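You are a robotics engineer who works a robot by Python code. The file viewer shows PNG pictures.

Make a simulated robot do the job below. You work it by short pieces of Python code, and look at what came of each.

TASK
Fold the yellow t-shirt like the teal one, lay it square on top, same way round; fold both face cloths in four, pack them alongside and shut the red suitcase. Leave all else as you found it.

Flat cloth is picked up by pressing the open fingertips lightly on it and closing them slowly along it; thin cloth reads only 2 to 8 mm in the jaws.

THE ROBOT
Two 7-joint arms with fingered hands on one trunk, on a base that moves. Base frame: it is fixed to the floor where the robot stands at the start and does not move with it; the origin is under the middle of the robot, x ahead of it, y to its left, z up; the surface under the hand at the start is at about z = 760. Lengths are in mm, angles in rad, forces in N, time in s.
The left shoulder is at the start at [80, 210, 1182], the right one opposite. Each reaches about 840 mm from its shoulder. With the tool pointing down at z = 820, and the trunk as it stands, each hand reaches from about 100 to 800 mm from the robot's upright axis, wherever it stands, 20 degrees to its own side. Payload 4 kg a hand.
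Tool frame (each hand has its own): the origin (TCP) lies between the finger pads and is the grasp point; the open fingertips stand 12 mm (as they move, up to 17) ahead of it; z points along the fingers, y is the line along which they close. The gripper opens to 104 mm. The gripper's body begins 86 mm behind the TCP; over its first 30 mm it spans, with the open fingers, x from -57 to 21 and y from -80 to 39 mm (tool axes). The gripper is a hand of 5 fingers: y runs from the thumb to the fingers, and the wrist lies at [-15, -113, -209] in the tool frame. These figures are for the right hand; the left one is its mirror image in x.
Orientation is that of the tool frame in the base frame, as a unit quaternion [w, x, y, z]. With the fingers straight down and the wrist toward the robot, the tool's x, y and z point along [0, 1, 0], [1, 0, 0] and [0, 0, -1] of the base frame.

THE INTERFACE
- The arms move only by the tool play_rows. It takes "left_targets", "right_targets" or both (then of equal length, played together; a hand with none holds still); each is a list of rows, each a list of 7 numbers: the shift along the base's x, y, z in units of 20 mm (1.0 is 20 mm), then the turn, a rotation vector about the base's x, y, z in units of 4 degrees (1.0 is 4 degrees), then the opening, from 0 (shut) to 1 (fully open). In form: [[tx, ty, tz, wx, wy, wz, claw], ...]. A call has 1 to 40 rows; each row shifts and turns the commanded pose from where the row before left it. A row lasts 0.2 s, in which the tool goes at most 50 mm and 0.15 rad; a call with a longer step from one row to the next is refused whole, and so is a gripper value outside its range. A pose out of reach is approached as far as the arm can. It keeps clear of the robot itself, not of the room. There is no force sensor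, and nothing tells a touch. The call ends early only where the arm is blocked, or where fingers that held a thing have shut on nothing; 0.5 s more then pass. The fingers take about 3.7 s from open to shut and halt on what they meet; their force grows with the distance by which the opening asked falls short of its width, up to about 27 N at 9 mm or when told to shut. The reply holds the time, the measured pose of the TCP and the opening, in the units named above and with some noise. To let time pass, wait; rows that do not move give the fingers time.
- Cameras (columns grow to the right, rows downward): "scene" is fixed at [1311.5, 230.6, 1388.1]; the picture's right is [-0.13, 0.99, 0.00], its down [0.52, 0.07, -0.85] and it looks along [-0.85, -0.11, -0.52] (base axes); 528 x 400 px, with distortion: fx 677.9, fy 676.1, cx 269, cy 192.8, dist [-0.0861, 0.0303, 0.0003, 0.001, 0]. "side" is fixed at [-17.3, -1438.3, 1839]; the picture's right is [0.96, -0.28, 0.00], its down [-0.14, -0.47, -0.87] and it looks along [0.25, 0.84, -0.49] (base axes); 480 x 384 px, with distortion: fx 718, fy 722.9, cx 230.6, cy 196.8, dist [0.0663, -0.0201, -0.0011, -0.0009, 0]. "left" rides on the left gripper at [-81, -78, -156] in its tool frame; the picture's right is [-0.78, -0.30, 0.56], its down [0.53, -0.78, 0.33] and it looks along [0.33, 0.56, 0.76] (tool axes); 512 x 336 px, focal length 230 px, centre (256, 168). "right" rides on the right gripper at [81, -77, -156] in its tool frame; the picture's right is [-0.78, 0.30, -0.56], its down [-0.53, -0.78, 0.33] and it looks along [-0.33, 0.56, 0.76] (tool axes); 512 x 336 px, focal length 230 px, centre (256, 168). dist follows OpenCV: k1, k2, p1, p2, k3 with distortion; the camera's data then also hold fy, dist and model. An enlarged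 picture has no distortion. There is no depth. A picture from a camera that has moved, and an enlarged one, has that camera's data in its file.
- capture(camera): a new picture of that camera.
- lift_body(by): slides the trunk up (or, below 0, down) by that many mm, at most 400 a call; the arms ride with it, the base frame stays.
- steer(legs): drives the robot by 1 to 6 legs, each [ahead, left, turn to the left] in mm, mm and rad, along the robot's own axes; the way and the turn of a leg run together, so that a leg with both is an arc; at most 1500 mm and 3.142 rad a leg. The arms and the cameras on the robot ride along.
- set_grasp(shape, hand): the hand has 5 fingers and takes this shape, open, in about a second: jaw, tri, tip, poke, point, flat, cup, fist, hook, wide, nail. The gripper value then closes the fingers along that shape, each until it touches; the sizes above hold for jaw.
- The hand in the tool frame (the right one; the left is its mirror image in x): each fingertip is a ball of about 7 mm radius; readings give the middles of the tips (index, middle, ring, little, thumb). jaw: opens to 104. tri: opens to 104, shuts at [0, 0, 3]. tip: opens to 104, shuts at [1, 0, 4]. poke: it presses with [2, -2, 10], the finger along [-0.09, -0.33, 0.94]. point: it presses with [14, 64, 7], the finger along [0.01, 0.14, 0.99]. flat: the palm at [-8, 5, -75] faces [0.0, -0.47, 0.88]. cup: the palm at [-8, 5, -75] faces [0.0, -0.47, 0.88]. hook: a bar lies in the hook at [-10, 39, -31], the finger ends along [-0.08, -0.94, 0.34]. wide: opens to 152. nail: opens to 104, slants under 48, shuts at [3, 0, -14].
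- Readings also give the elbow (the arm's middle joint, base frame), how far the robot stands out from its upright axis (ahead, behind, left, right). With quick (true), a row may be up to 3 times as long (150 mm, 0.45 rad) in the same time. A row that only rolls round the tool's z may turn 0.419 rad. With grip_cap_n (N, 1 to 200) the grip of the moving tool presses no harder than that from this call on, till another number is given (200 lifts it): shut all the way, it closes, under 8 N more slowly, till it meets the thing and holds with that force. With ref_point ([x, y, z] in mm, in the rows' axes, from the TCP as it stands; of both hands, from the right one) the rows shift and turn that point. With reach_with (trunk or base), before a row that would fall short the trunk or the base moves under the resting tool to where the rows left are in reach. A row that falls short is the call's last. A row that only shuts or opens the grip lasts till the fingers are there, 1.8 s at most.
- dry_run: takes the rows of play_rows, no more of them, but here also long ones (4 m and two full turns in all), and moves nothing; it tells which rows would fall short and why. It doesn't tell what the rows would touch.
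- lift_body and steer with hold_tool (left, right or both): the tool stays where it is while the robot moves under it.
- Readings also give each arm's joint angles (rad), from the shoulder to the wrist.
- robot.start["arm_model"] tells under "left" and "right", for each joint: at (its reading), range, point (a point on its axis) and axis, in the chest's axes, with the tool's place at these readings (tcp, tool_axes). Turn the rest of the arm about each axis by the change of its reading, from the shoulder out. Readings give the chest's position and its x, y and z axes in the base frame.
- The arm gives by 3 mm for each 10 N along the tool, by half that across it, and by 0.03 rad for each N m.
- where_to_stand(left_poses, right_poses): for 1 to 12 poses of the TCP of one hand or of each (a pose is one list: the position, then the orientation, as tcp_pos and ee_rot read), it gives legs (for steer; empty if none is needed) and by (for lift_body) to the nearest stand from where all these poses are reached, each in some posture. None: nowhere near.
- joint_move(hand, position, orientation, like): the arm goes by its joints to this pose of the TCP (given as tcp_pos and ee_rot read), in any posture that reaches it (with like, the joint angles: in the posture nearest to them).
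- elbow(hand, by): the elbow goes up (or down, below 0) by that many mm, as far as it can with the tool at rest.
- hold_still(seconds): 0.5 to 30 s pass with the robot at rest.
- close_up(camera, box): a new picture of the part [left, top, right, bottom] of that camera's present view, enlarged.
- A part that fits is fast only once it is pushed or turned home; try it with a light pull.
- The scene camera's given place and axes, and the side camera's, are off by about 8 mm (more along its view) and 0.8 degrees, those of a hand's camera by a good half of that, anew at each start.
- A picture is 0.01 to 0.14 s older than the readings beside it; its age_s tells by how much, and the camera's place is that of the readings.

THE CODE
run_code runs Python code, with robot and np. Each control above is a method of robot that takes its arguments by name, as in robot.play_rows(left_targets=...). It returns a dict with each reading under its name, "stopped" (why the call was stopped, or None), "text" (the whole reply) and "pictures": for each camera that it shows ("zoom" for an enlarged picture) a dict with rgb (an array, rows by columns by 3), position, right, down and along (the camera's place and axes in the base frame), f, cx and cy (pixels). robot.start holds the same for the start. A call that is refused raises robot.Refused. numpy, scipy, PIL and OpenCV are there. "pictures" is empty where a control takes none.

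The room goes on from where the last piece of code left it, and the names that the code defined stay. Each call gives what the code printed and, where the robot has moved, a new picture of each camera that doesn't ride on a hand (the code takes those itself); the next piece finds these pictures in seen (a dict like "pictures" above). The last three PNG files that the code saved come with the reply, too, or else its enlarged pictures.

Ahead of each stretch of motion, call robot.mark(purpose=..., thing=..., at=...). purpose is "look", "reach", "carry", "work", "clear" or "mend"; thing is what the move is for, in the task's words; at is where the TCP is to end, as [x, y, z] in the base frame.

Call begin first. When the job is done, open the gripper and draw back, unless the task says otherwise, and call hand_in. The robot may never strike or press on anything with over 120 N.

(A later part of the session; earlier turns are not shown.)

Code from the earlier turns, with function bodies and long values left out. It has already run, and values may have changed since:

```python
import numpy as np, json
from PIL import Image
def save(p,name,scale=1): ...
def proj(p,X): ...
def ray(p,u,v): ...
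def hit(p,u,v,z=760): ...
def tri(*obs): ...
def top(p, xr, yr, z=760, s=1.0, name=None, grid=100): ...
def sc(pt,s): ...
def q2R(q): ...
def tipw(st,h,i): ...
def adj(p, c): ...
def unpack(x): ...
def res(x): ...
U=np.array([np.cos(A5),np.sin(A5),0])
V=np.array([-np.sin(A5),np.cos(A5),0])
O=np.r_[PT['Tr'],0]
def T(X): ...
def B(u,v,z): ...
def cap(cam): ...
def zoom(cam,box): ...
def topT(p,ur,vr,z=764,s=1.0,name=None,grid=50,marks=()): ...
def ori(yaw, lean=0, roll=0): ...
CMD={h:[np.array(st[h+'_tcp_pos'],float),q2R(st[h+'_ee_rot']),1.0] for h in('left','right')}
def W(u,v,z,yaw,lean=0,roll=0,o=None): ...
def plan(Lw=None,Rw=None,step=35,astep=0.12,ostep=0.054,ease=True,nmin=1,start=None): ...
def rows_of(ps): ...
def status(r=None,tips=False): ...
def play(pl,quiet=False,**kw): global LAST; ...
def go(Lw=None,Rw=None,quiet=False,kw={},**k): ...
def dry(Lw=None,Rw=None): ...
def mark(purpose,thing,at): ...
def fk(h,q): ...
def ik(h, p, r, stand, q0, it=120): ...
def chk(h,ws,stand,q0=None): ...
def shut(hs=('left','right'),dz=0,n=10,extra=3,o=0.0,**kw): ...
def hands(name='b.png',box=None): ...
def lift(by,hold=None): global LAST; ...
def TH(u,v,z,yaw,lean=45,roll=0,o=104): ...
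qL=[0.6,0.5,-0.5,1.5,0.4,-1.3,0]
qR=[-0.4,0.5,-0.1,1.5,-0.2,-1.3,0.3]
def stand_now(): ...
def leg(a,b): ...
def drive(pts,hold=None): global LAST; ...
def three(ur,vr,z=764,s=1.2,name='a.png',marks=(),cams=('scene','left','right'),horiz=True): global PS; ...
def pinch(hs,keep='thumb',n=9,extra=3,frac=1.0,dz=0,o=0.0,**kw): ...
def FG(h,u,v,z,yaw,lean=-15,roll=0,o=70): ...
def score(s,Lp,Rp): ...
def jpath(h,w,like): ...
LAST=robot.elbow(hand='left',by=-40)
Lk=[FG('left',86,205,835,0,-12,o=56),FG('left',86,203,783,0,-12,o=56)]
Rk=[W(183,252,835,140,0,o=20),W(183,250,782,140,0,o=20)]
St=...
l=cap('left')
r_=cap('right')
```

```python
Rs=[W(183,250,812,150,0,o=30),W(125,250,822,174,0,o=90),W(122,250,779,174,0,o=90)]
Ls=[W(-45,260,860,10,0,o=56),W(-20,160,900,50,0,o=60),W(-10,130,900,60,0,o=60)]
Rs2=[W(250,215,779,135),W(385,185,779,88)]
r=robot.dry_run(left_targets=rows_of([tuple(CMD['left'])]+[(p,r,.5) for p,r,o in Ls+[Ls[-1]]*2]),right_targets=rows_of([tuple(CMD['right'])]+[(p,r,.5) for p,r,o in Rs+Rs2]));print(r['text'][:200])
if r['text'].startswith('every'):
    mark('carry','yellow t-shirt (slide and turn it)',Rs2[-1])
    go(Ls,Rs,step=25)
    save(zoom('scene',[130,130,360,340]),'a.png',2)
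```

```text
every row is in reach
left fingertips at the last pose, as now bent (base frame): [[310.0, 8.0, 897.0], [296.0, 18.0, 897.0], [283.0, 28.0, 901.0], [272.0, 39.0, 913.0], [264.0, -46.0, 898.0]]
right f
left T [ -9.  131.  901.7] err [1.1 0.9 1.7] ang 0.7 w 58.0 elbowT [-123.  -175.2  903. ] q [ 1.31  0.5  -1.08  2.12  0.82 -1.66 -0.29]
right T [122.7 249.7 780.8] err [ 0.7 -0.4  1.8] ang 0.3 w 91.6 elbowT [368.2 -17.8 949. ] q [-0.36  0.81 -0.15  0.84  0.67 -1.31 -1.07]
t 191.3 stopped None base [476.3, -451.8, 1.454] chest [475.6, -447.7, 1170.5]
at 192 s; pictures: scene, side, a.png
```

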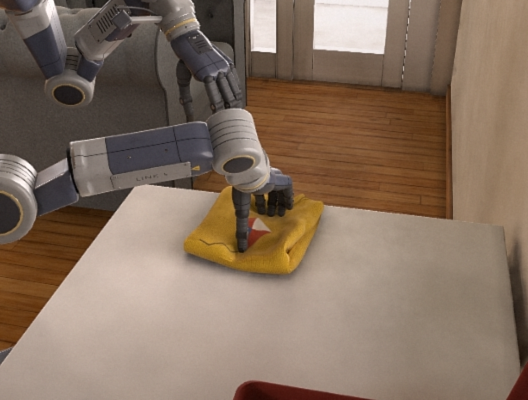

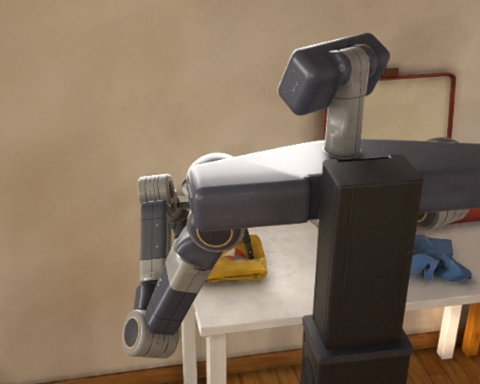

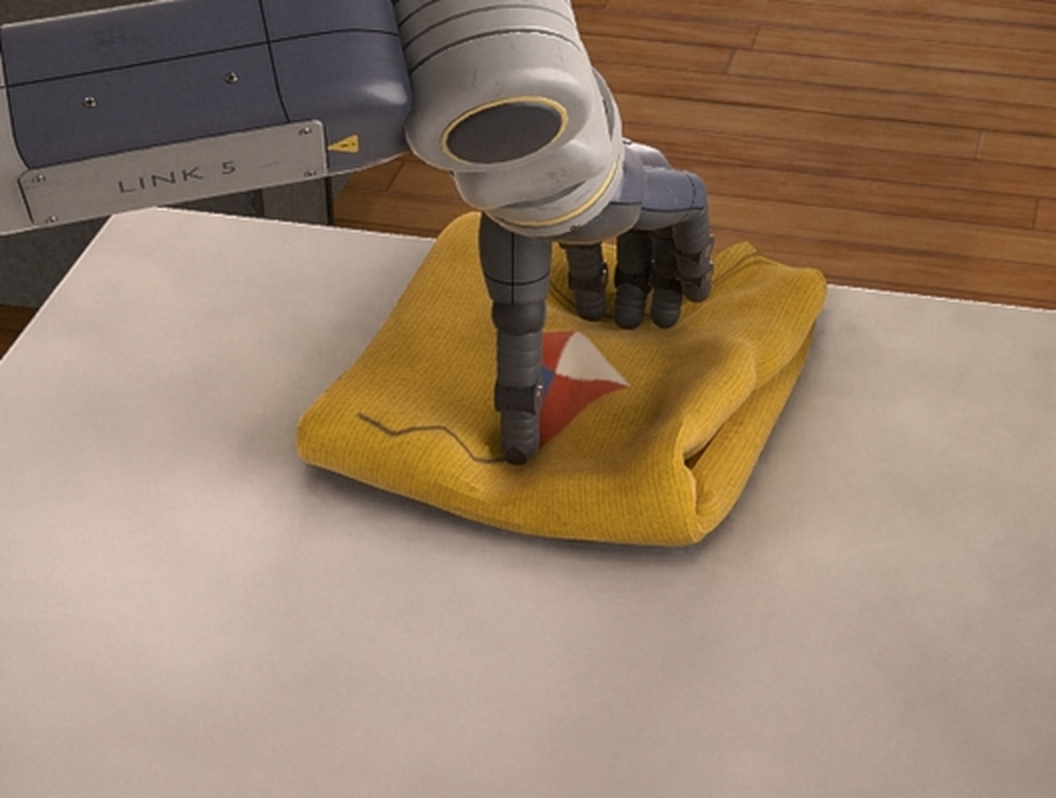

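```python
go(None,[W(122,250,777.5,174,-2)],step=10,quiet=True)
go(None,[W(245,215,777.5,133,-2),W(380,185,777.5,88,-2)],step=22,astep=0.08)
go(None,[W(385,170,850,95,0,o=80)],step=25,quiet=True)
three((250,560),(40,380),z=778,s=1.5,name='c.png',cams=('scene','right'))
save(zoom('scene',[40,230,300,400]),'a.png',2)
```

```text
left T [ -9.3 130.8 901.2] err [0.8 0.8 1.2] ang 0.6 w 58.0 elbowT [-124.  -175.3  903. ] q [ 1.31  0.5  -1.08  2.12  0.82 -1.66 -0.29]
right T [380.4 185.2 780.9] err [0.4 0.2 3.4] ang 0.2 w 84.0 elbowT [ 428.9 -195.2  870. ] q [-0.18  0.12  0.02  1.81 -0.1  -1.32  0.16]
t 197.7 stopped None base [476.3, -451.8, 1.454] chest [475.6, -448.4, 1170.4]
at 200 s; pictures: scene, side, c.png, a.png
```

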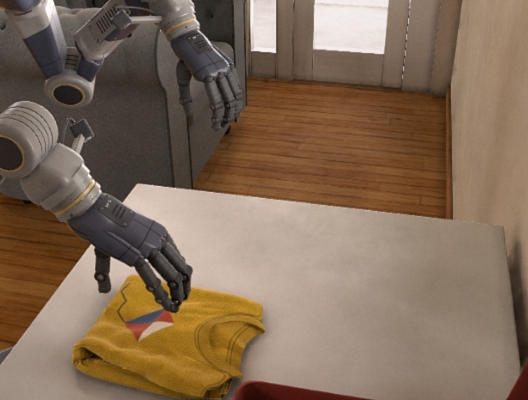

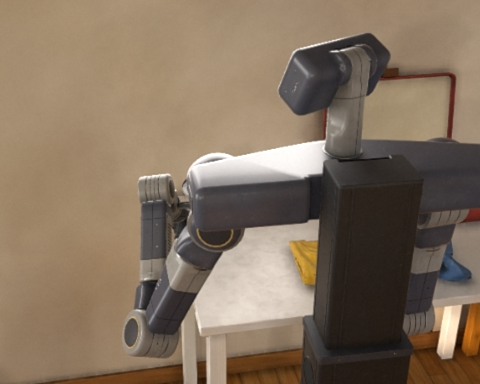

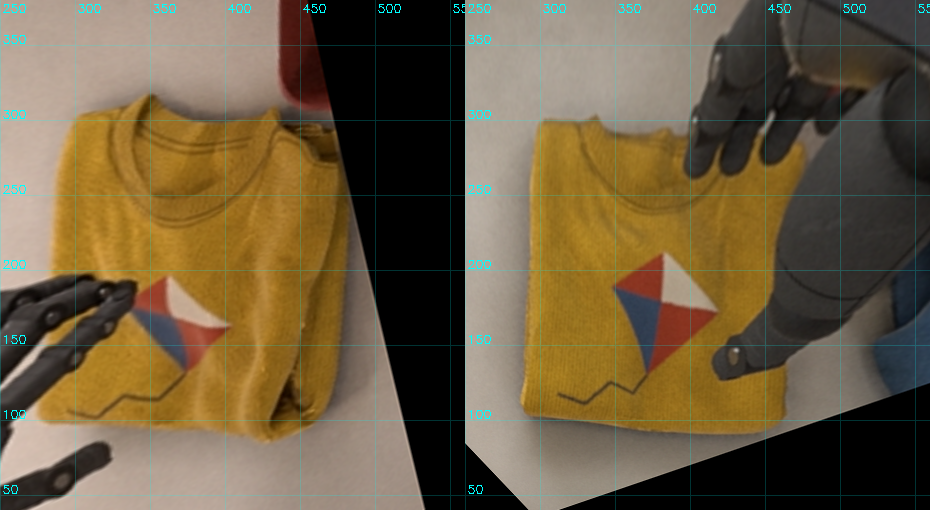

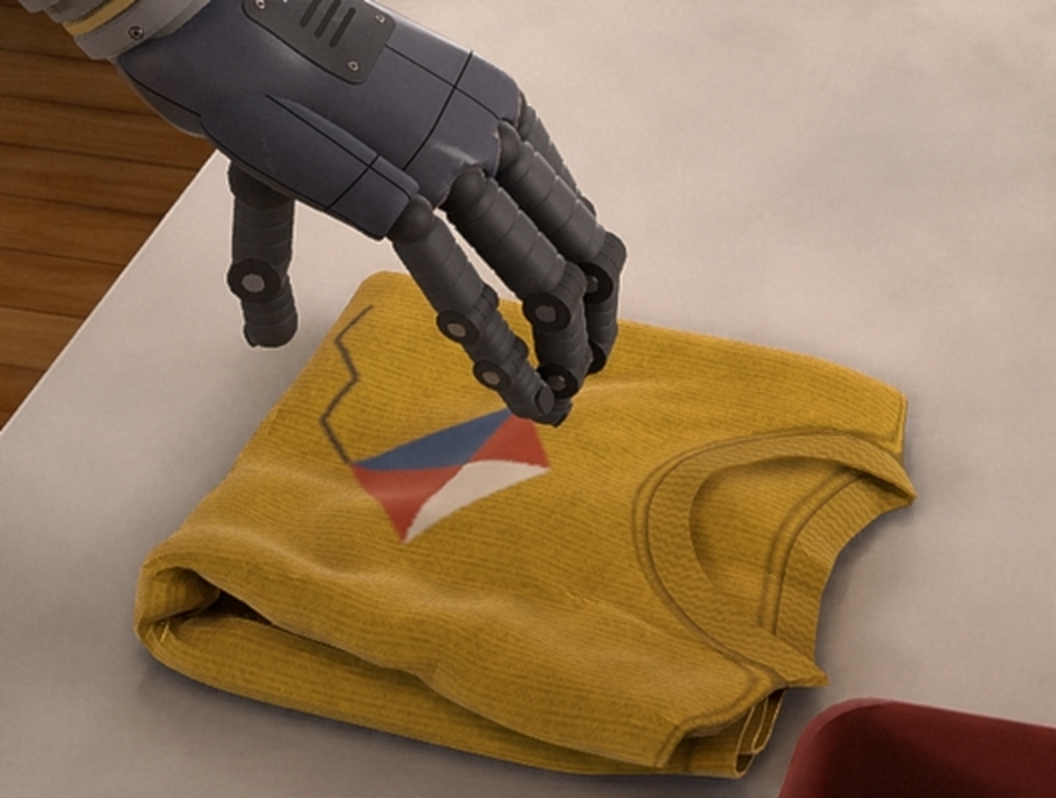

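```python
s=(560,-195,90,1170)
chk('left',[W(328,245,778,65,0,-5),W(328,245,1010,65,0,-5),W(548,400,1060,65,0,-5),W(548,510,800,65,0,-5)],s,qL)
chk('right',[W(440,242,778,115,0,5),W(440,242,1010,115,0,5),W(660,400,1060,115,0,5),W(660,510,800,115,0,5)],s,qR)
mark('reach','yellow t-shirt (folded)',B(440,242,778))
r=drive([(560,-195,90)],hold='both')
```

```text
left [328. 245. 778.] err 0 0 lim 0.72 q [ 0.85  0.13 -0.54  1.78  0.54 -1.44 -0.65] elbow [ 328. -111.  871.]
  left [ 328.  245. 1010.] err 0 0 lim 0.69 q [ 1.26  1.3  -1.19  1.98  1.4  -1.38  0.23] elbow [  72.  -46. 1084.]
  left [ 548.  400. 1060.] err 0 0 lim 0.65 q [ 0.35  1.58 -1.23  1.29  1.25 -1.29  0.52] elbow [ 231.  158. 1168.]
  left [548. 510. 800.] err 0 0 lim 0.66 q [ 0.01  1.21 -1.3   0.46  1.28 -0.72 -0.02] elbow [ 328.  162. 1060.]
  right [440. 242. 778.] err 0 0 lim 0.61 q [-0.61  0.37 -0.19  1.49 -0.09 -1.22  0.41] elbow [723. -42. 883.]
  right [ 440.  242. 1010.] err 0 0 lim 0.94 q [-0.64  0.87 -0.15  1.67 -0.02 -1.89  0.36] elbow [645.  59. 961.]
  right [ 660.  400. 1060.] err 0 0 lim 0.82 q [ 0.33  1.24 -0.66  1.36  0.86 -1.65  0.18] elbow [ 873.  142. 1058.]
  right [660. 510. 800.] err 0 0 lim 0.57 q [ 0.14  1.05 -0.73  0.58  0.86 -0.9  -0.26] elbow [ 819.  132. 1008.]
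[[ 9.5620e+01 -3.3934e+02  3.0000e-02]]
stand [ 550.  -195.9   90. ]
left T [-18.2 132.2 900.6] err [-7.9  2.9  0.6] ang 0.5 w 58.0 elbowT [ 112.2 -143.6  979. ] q [ 1.65  0.93 -0.74  1.28  1.28 -1.79 -1.19]
right T [376.3 171.2 850.9] err [-8.5  1.9  0.9] ang 0.5 w 80.8 elbowT [651.8 -12.1 910. ] q [-0.87  0.58 -0.36  1.49 -0.38 -1.73  1.  ]
t 207.6 stopped None base [813.6, -391.2, 1.484] chest [812.4, -386.5, 1170.8]
at 208 s; pictures: scene, side
```

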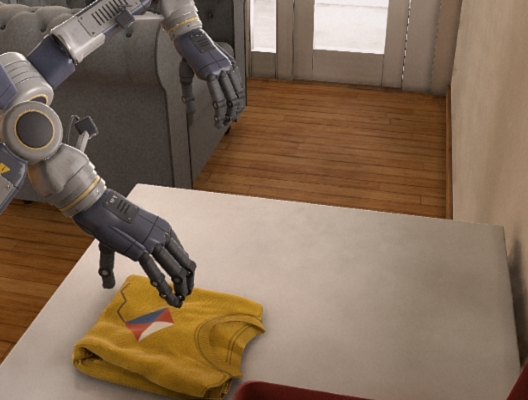

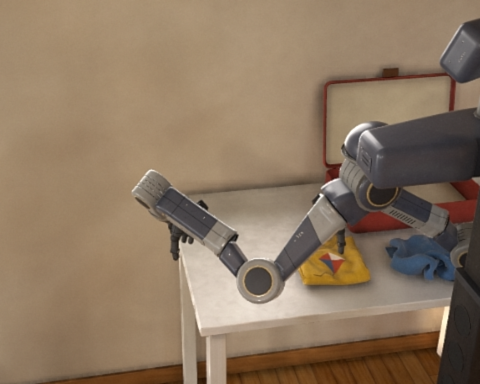

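```python
def sync():
    for h in CMD: CMD[h][0]=np.array(LAST[h+'_tcp_pos'],float)-np.array([0.5,0.5,0.7]);CMD[h][1]=q2R(LAST[h+'_ee_rot'])
sync()
Lw=[W(200,200,890,62,0,-3,o=64),W(331,243,835,66,0,-5,o=64)];Rw=[W(430,215,862,108,0,3,o=70),W(440,238,835,114,0,5,o=64)]
r=dry(Lw+[W(331,243,778,66,0,-5),W(331,243,1010,66,0,-5),W(548,400,1060,66,0,-5),W(548,510,800,66,10,-5)],Rw+[W(440,238,778,114,0,5),W(440,238,1010,114,0,5),W(657,400,1060,114,0,5),W(657,510,800,114,10,5)])
go(Lw,Rw,step=35)
three((250,560),(40,380),z=778,s=1.5,name='c.png',marks=[(331,243),(440,238)])
save(zoom('side',[280,200,400,300]),'a.png',2)
```

```text
every row is in reach
left fingertips at the last pose, as now bent (base frame): [[898.0, 342.0, 804.0], [882.0, 350.0, 802.0], [868.0, 359.0, 805.0], [854.0, 367.0, 816.0], [856.0, 280.0, 792.0]]
right fingertips at the last pose, as now bent (base frame): [[962.0, 345.0, 806.0], [978.0, 351.0, 804.0], [995.0, 356.0, 807.0], [1011.0, 360.0, 819.0], [998.0, 259.0, 790.0]]
left T [331.7 242.7 836.1] err [ 0.7 -0.4  1.1] ang 0.4 w 61.2 elbowT [ 247.1 -102.7  885. ] q [ 1.28  0.34 -1.14  1.95  0.65 -1.49 -0.31]
right T [441.4 238.6 836.2] err [1.5 0.5 1.2] ang 0.4 w 63.6 elbowT [711.9 -22.9 888. ] q [-0.55  0.42 -0.26  1.65 -0.07 -1.42  0.43]
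t 211.3 stopped None base [813.5, -391.3, 1.484] chest [814.0, -386.2, 1170.3]
at 211 s; pictures: scene, side, c.png, a.png
```

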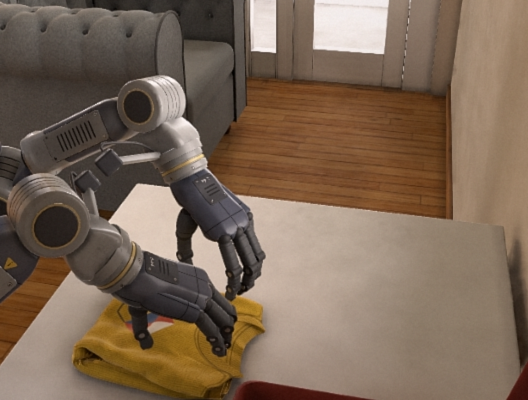

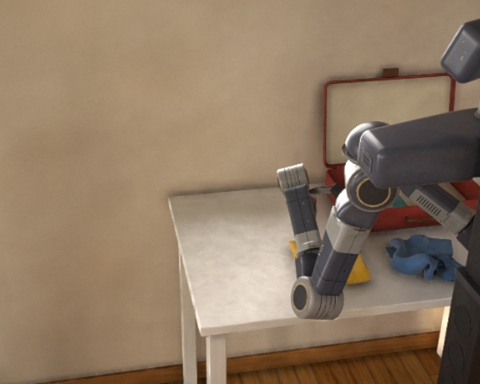

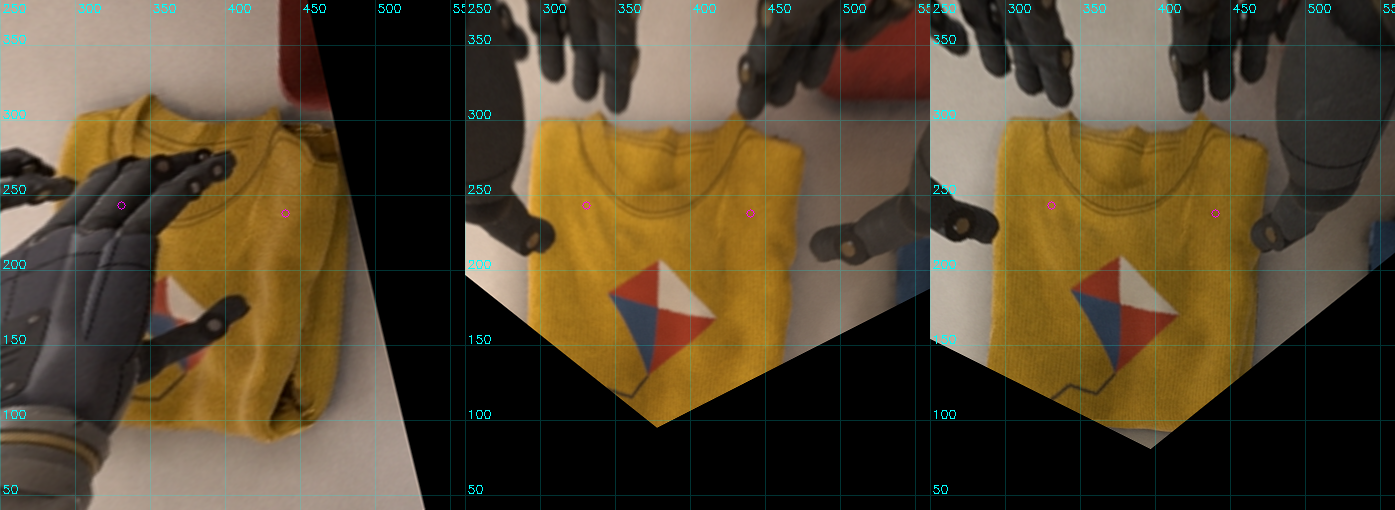

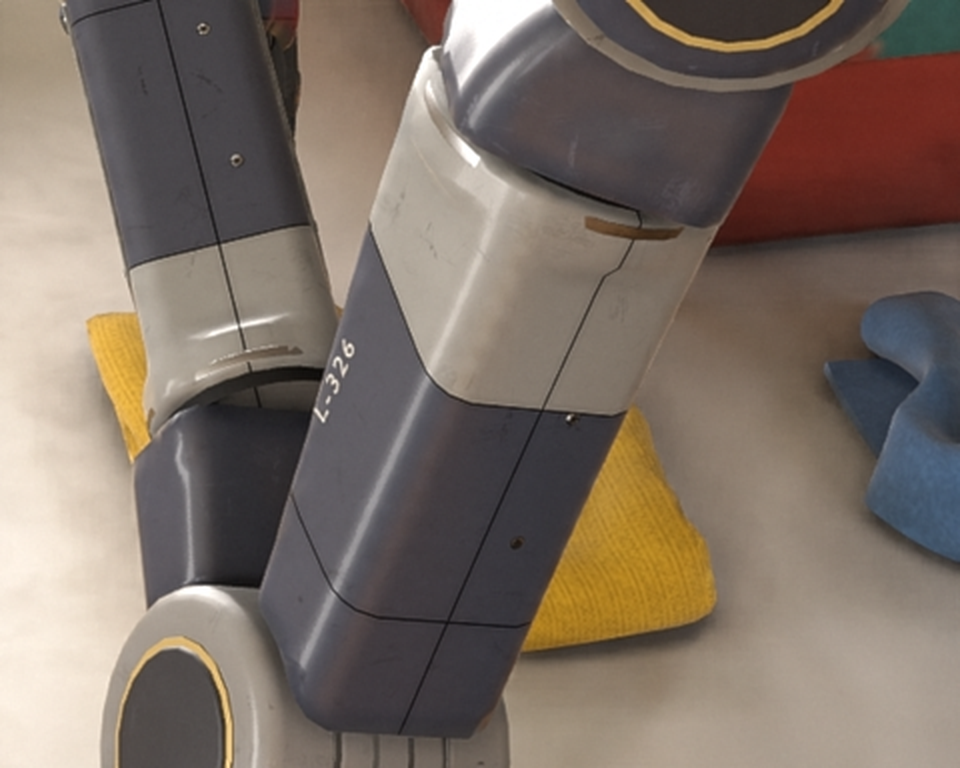

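```python
go([W(331,242,777,66,-1,-5)],[W(435,235,777,114,-1,5)],step=14)
pinch(('left','right'),keep=None,n=14,extra=4);status(tips=True);hands()
save(zoom('scene',[40,230,300,400]),'a.png',2)
```

```text
left T [332.4 242.6 779.9] err [1.5 0.5 2.9] ang 0.2 w 62.0 elbowT [ 289.  -122.1  876. ] q [ 1.4   0.19 -1.22  1.83  0.56 -1.38 -0.49]
right T [436.6 235.7 779.4] err [1.7 0.5 2.4] ang 0.5 w 64.0 elbowT [722.6 -41.  882. ] q [-0.55  0.34 -0.27  1.54 -0.09 -1.25  0.44]
t 213.2 stopped None base [813.5, -391.3, 1.484] chest [814.5, -387.1, 1171.5]
left T [332.9 242.6 779.8] err [1.9 0.4 2.8] ang 0.2 w 11.8 elbowT [ 289.  -122.1  876. ] q [ 1.4   0.19 -1.22  1.83  0.56 -1.38 -0.49]
   tips [[-5.3, 15.3, 3.5], [9.8, 14.2, 2.7], [28.0, 10.9, 0.6], [42.7, 11.3, -11.1], [-1.6, -5.0, 0.1]] z [769.5, 769.1, 769.7, 780.1, 772.9]
right T [435.9 235.6 779.6] err [1.  0.5 2.6] ang 0.6 w 11.8 elbowT [722.6 -41.  882. ] q [-0.55  0.34 -0.27  1.54 -0.09 -1.25  0.44]
   tips [[4.2, 14.8, 4.4], [-10.7, 13.8, 2.5], [-27.2, 10.6, 1.2], [-43.3, 9.9, -12.4], [0.9, -6.1, 0.6]] z [768.4, 769.0, 768.8, 780.9, 772.2]
t 219.3 stopped None base [813.5, -391.3, 1.484] chest [814.4, -387.0, 1171.4]
at 219 s; pictures: scene, side, b.png, a.png
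```

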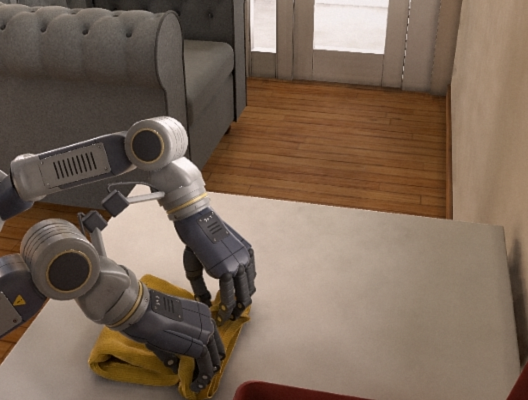

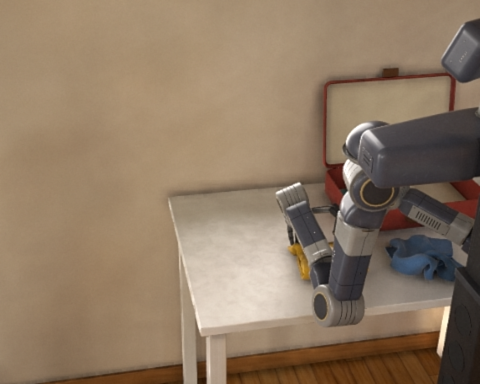

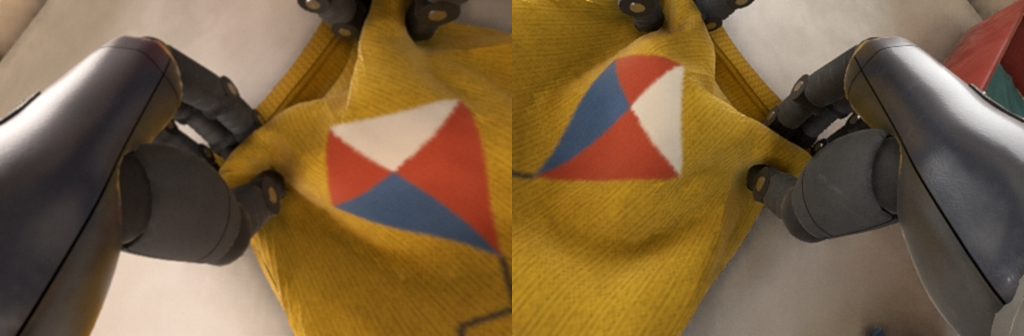

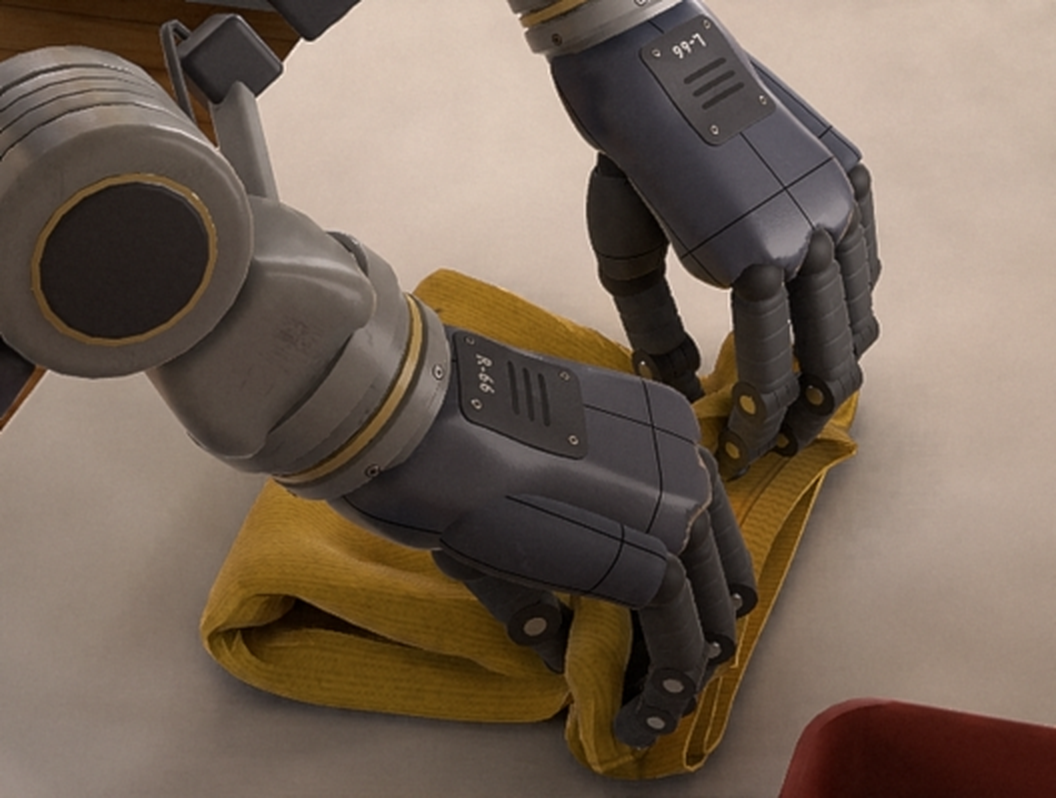

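```python
mark('carry','yellow t-shirt (into the suitcase)',B(655,510,800))
go([W(331,238,800,66,0,-5),W(331,222,850,66,0,-5)],[W(435,231,800,114,0,5),W(435,215,850,114,0,5)],step=14);hands()
save(zoom('scene',[40,200,300,400]),'a.png',2)
```

```text
left T [332.1 222.4 851.1] err [1.1 0.3 1.1] ang 0.4 w 6.2 elbowT [ 256.9 -111.   883. ] q [ 1.34  0.3  -1.14  2.03  0.66 -1.57 -0.33]
right T [436.4 215.4 851.5] err [1.4 0.3 1.5] ang 0.2 w 10.4 elbowT [710.3 -27.1 888. ] q [-0.59  0.4  -0.28  1.72 -0.1  -1.49  0.46]
t 221.6 stopped None base [813.5, -391.3, 1.484] chest [814.0, -386.2, 1171.3]
at 224 s; pictures: scene, side, b.png, a.png
```

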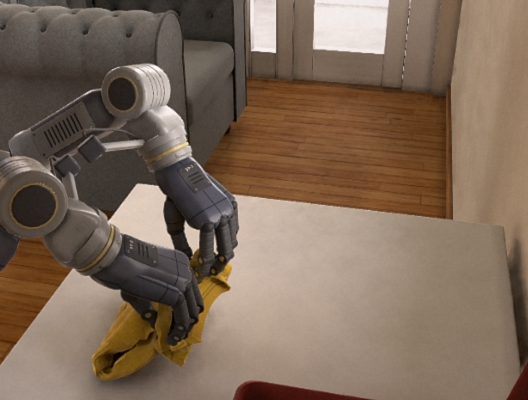

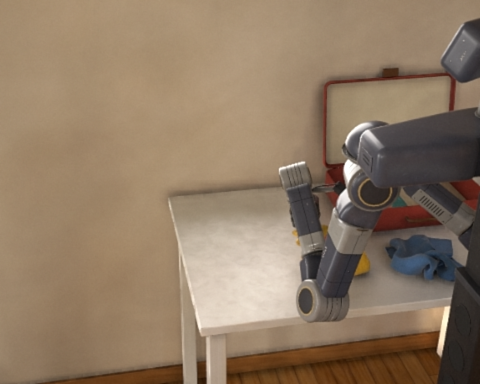

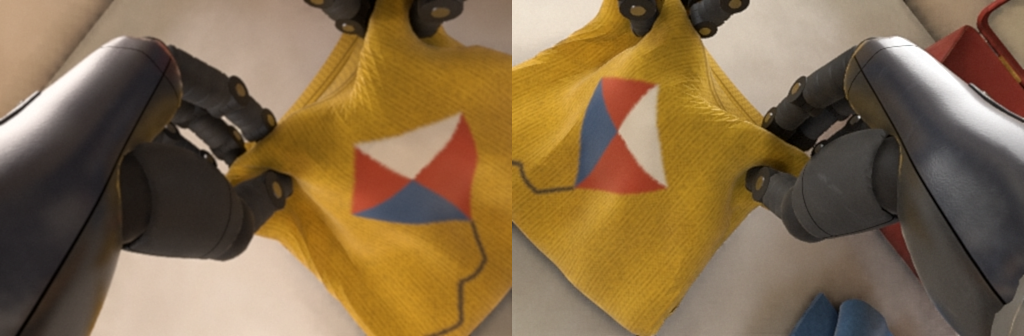

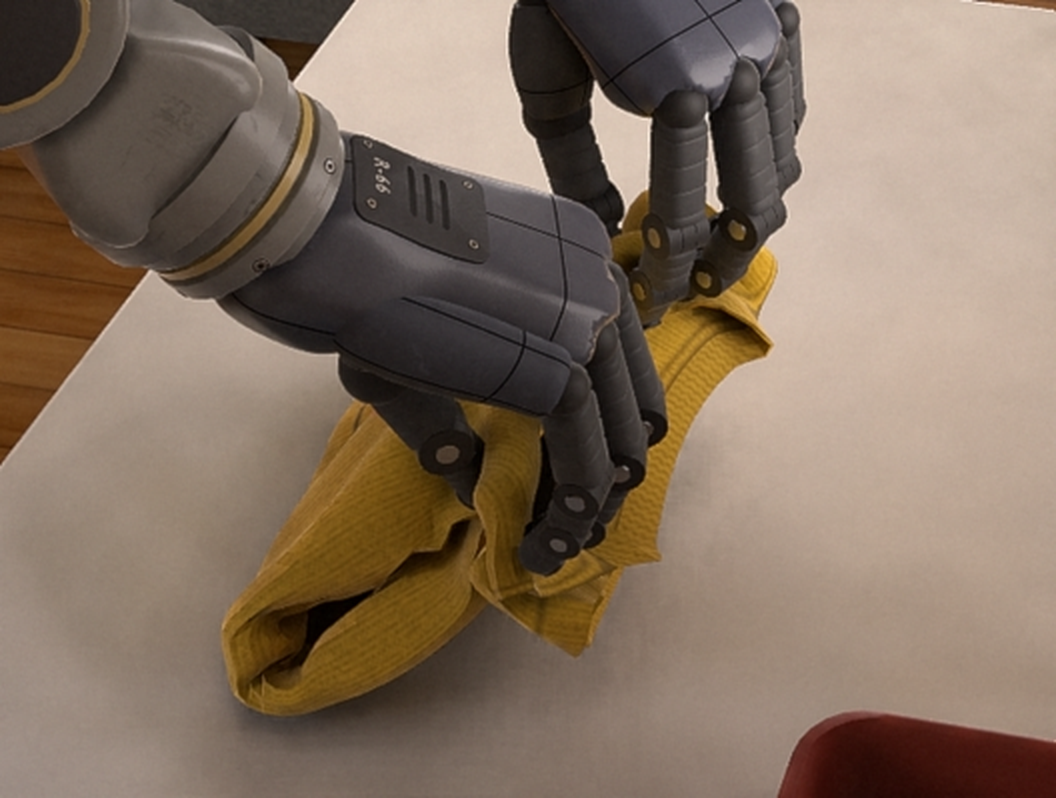

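```python
go([W(335,200,920,66,5,-5),W(380,230,1005,66,12,-5)],[W(439,195,920,114,5,5),W(484,227,1005,114,12,5)],step=20);hands()
save(zoom('scene',[40,100,300,400]),'a.png',2)
save(zoom('side',[260,130,400,290]),'c.png',2)
```

```text
left T [ 380.9  230.1 1006.4] err [0.9 0.  1.4] ang 0.3 w 5.6 elbowT [171. -24. 940.] q [ 1.01  0.73 -0.87  2.26  0.93 -1.65  0.2 ]
right T [ 485.4  227.7 1006.7] err [1.5 0.6 1.7] ang 0.2 w 7.4 elbowT [687.5  27.2 916. ] q [-0.52  0.62 -0.23  2.04 -0.05 -1.81  0.32]
t 226.8 stopped None base [813.5, -391.3, 1.484] chest [814.1, -385.9, 1171.0]
at 229 s; pictures: scene, side, b.png, a.png, c.png
```

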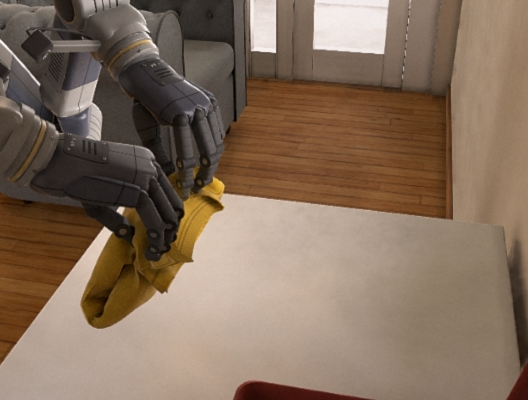

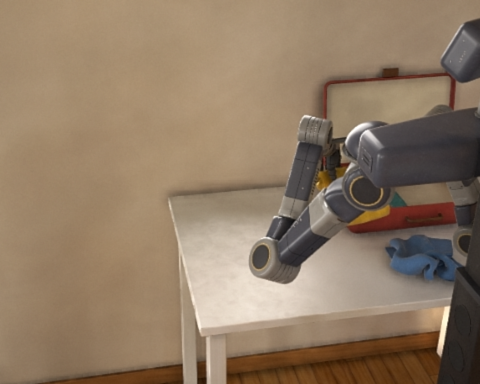

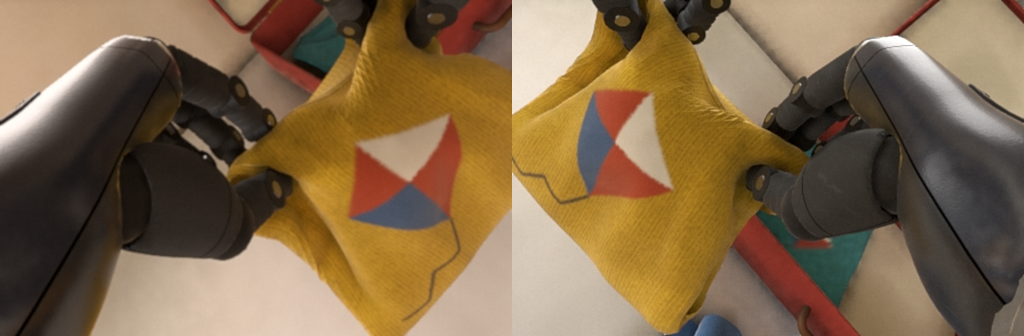

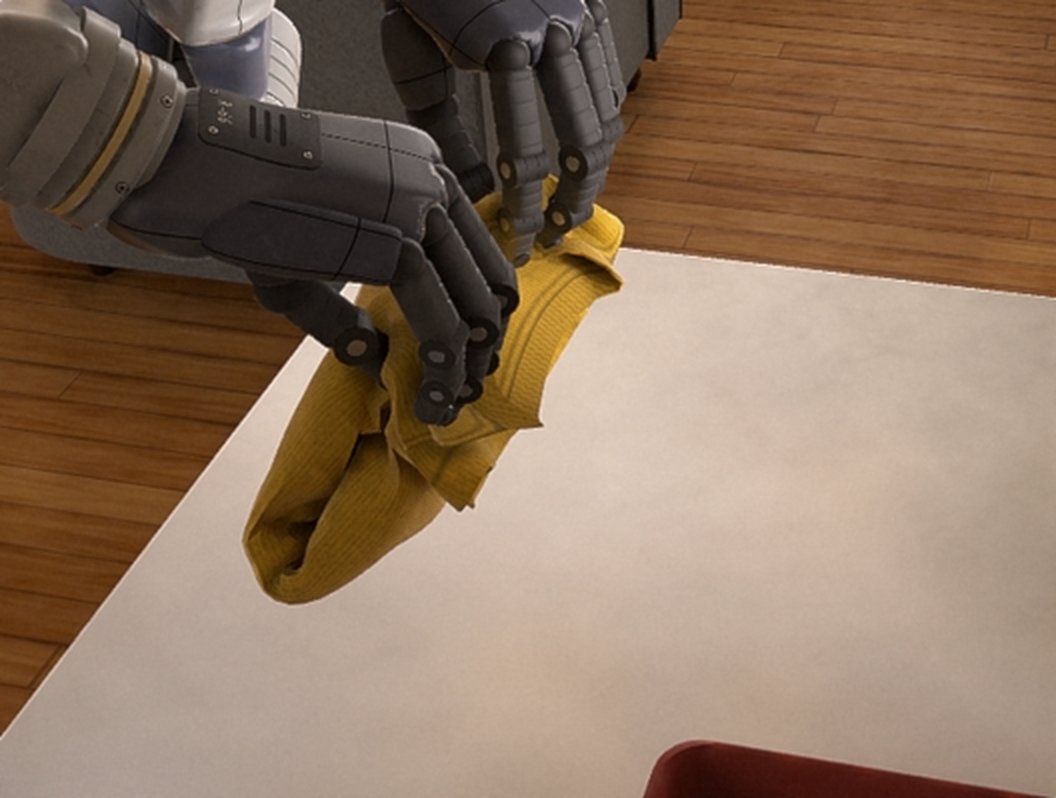

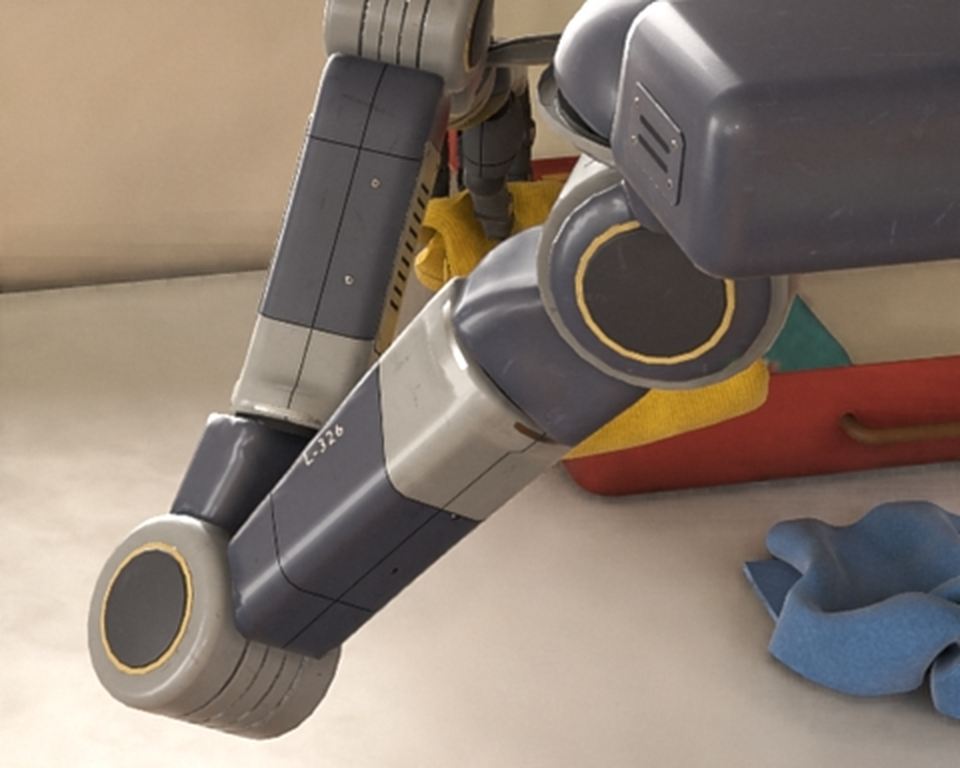

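```python
def hitu(p,uv,u):
    d=ray(p,*uv);t=(u-(p['position']-O)@U)/(d@U);return T(p['position']+t*d)
def hitv(p,uv,v):
    d=ray(p,*uv);t=(v-(p['position']-O)@V)/(d@V);return T(p['position']+t*d)
sn=zoom('scene',[40,100,300,400]);Rr=cap('right');Ll=cap('left')
for uv in[(290,603),(245,540)]: print([hitu(sn,sc(uv,2),u) for u in(500,515)])
Image.fromarray(np.vstack([Ll['rgb'],Rr['rgb']])).resize((1024,1344),Image.LANCZOS).save('b.png')
a=topT(Rr,(450,950),(280,650),z=778,s=1.6);b=topT(Ll,(450,950),(280,650),z=778,s=1.6)
Image.fromarray(np.vstack([a,b])).save('a.png')
```

```text
[array([500. , 168.2, 888.4]), array([515. , 177.4, 903.7])]
[array([500. , 153.3, 919.2]), array([515. , 162.9, 933.6])]
at 229 s; pictures: b.png, a.png
```

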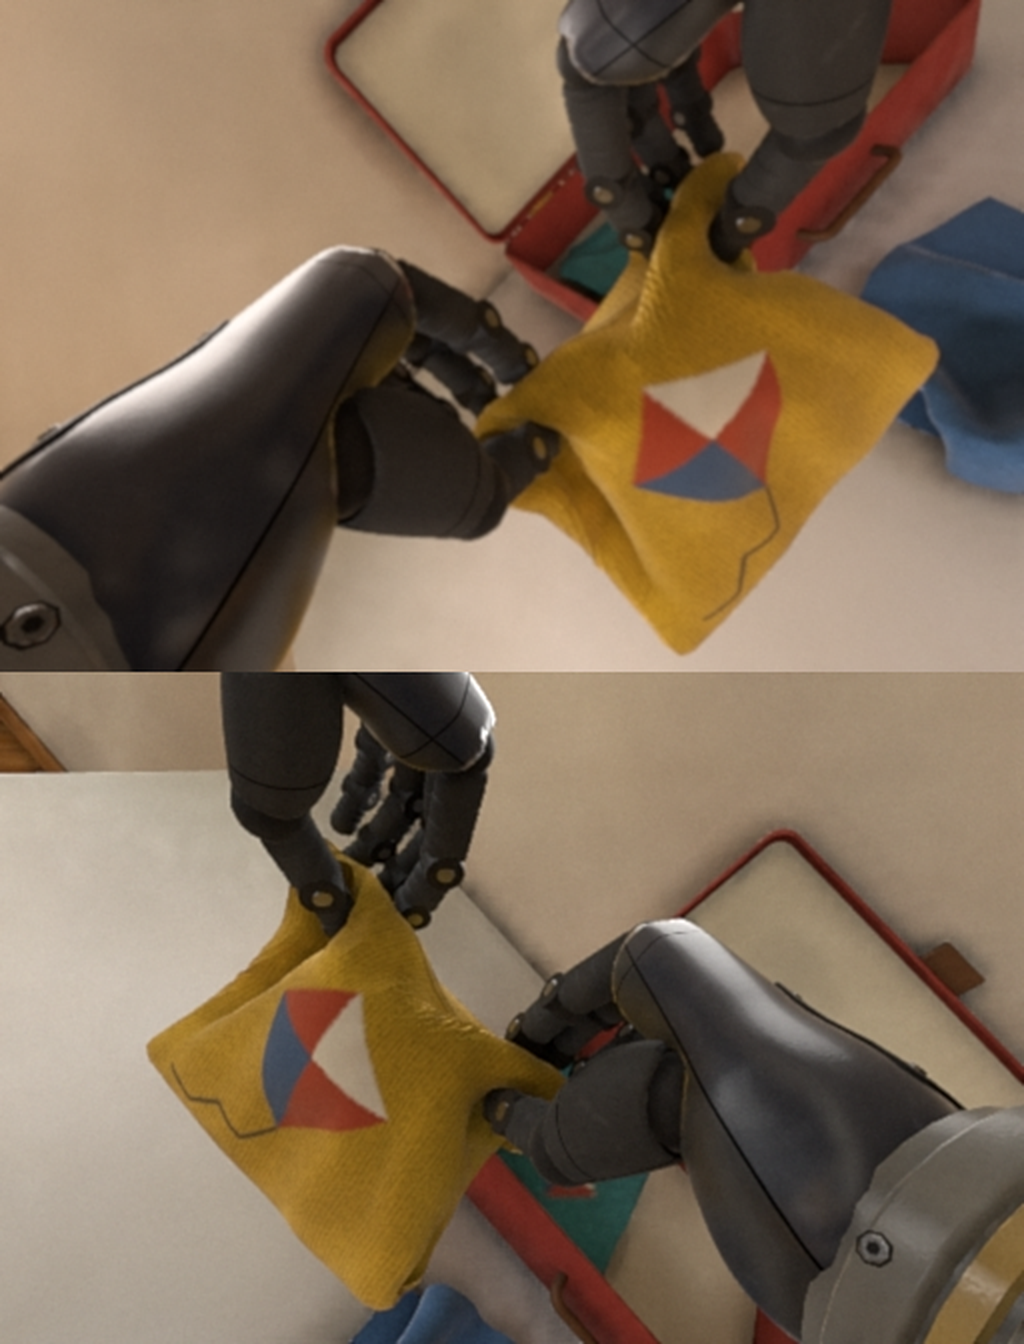

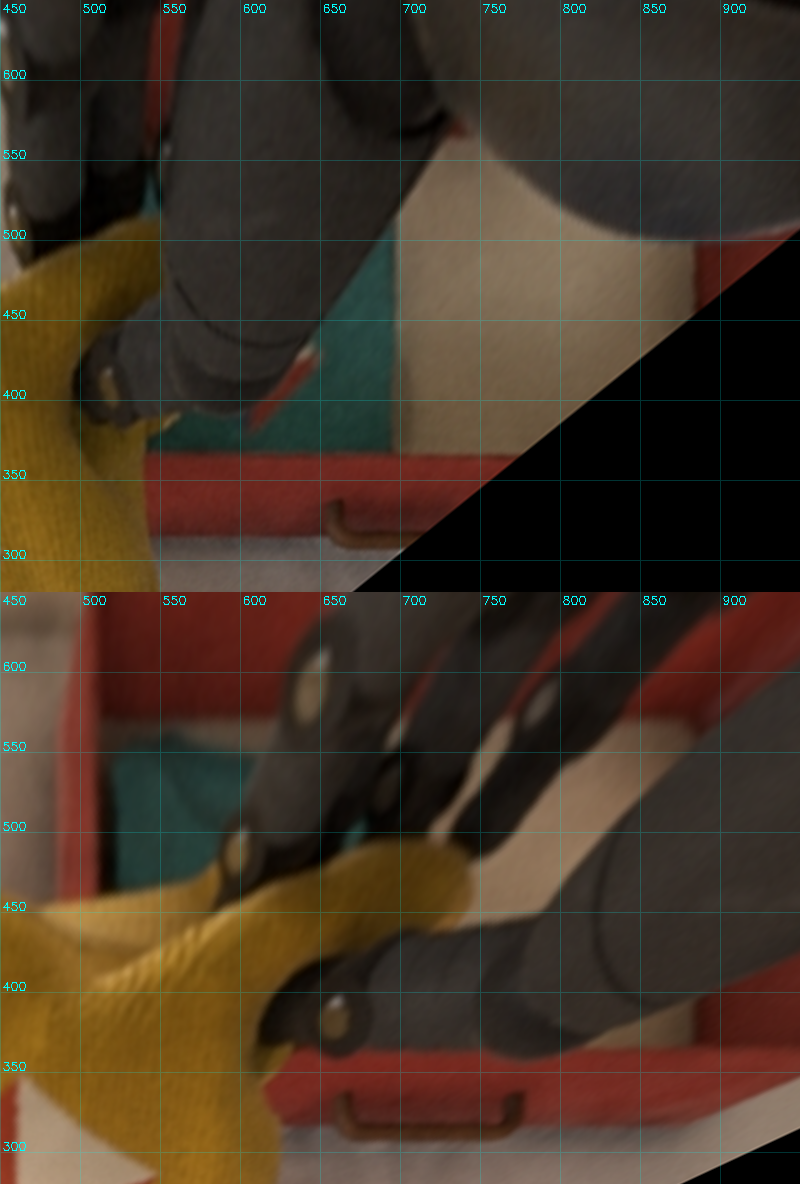

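```python
Lw=[W(500,370,990,66,8,-5),W(556,426,930,66,3,-5),W(556,428,888,66,0,-5),W(556,454,850,66,0,-5),W(556,468,815,66,0,-5)]
Rw=[W(604,369,990,114,8,5),W(660,425,930,114,3,5),W(660,427,888,114,0,5),W(660,453,850,114,0,5),W(660,467,815,114,0,5)]
go(Lw,Rw,step=24)
Rr=cap('right');Ll=cap('left')
Image.fromarray(np.vstack([Ll['rgb'],Rr['rgb']])).resize((1024,1344),Image.LANCZOS).save('b.png')
a=topT(Rr,(450,800),(280,650),z=795,s=1.8);b=topT(Ll,(450,800),(280,650),z=795,s=1.8)
Image.fromarray(np.hstack([b,a])).save('a.png')
```

```text
left T [558.1 468.5 817.3] err [2.2 0.3 2.3] ang 0.3 w 4.4 elbowT [ 302.7  134.  1004. ] q [ 0.09  1.02 -0.97  0.87  0.74 -0.94  0.21]
right T [662.2 467.6 816.5] err [2.2 0.4 1.5] ang 0.4 w 7.2 elbowT [750.8  83.9 945. ] q [-0.06  0.78  0.02  0.99  0.31 -1.19 -0.38]
t 233.6 stopped None base [813.5, -391.3, 1.484] chest [815.3, -384.9, 1171.1]
at 234 s; pictures: scene, side, b.png, a.png
```

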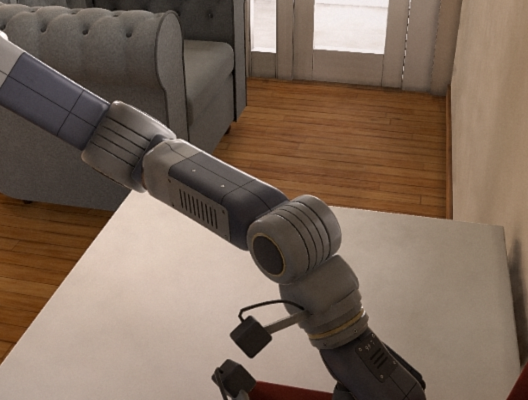

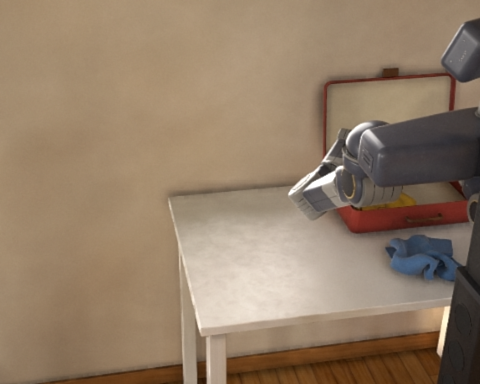

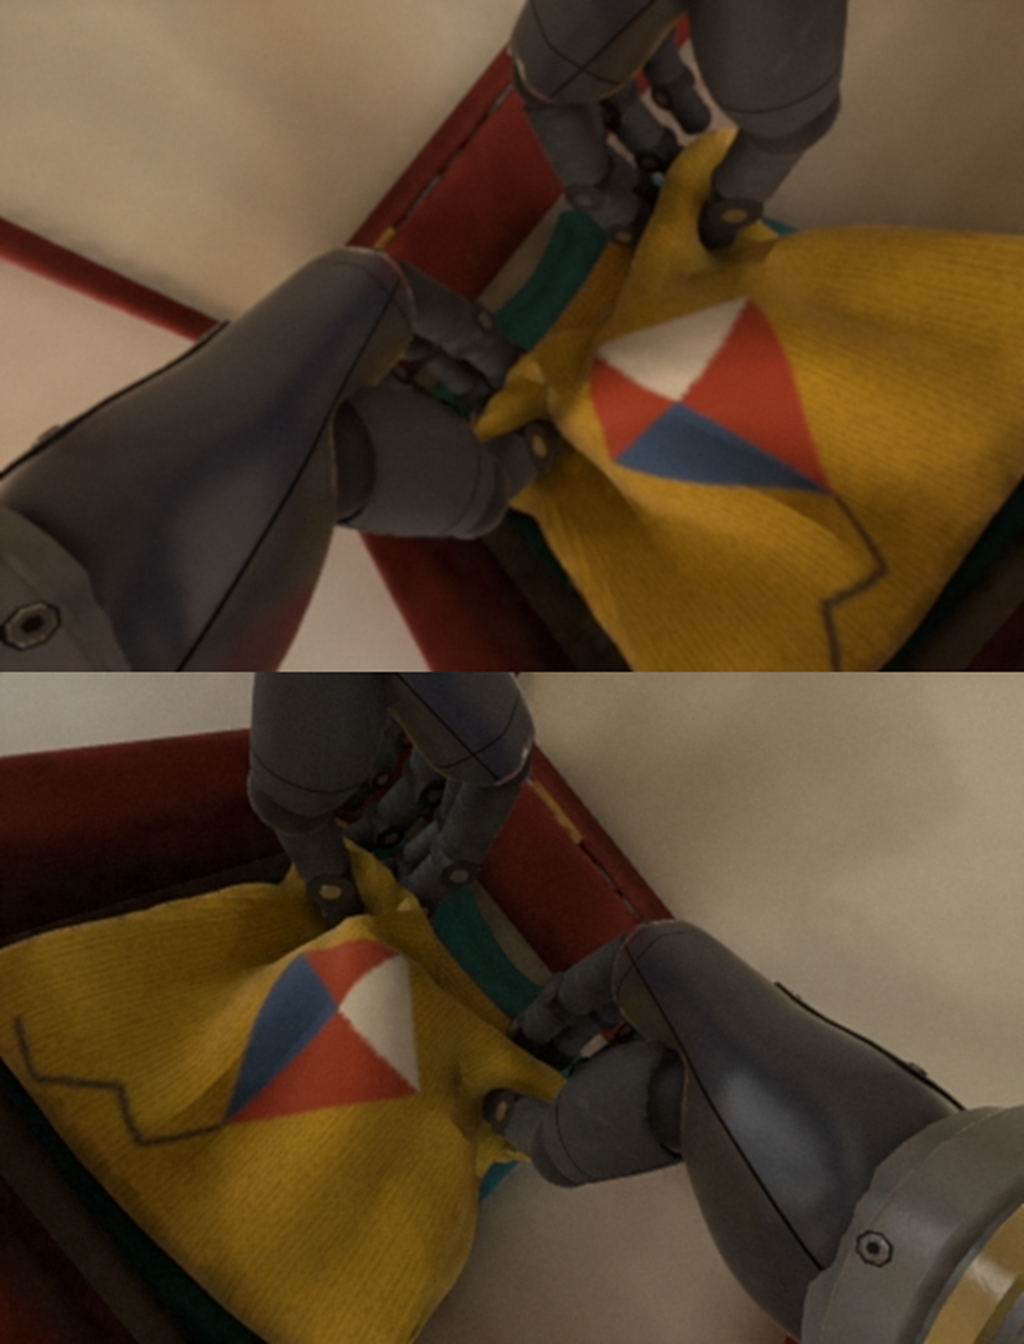

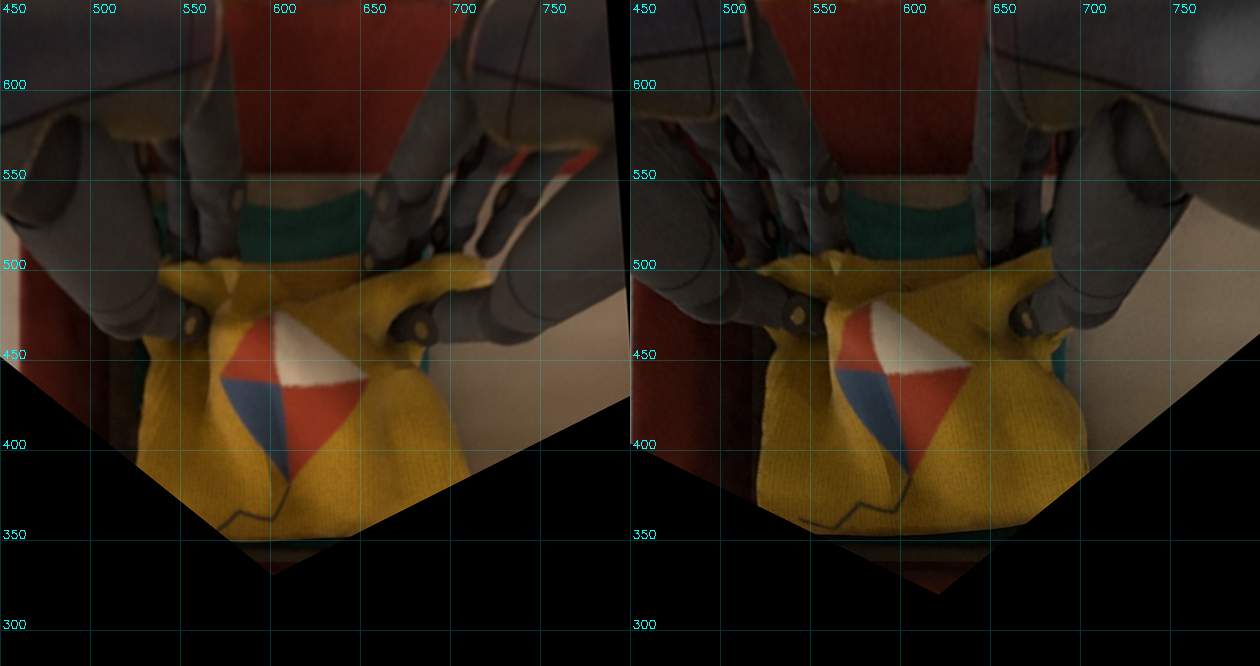

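```python
go([W(554,465,800,66,0,-5)],[W(658,464,800,114,0,5)],step=8)
```

```text
left T [557.2 466.7 808.7] err [3.3 1.4 8.7] ang 0.8 w 4.6 elbowT [302. 131. 999.] q [ 0.1   1.   -0.97  0.86  0.73 -0.91  0.2 ]
right T [660.7 465.1 807. ] err [2.8 0.9 7. ] ang 1.0 w 7.2 elbowT [750.2  78.8 941. ] q [-0.06  0.76  0.02  0.98  0.31 -1.16 -0.39]
t 234.5 stopped None base [813.5, -391.2, 1.484] chest [815.2, -386.8, 1171.4]
at 235 s; pictures: scene, side
```

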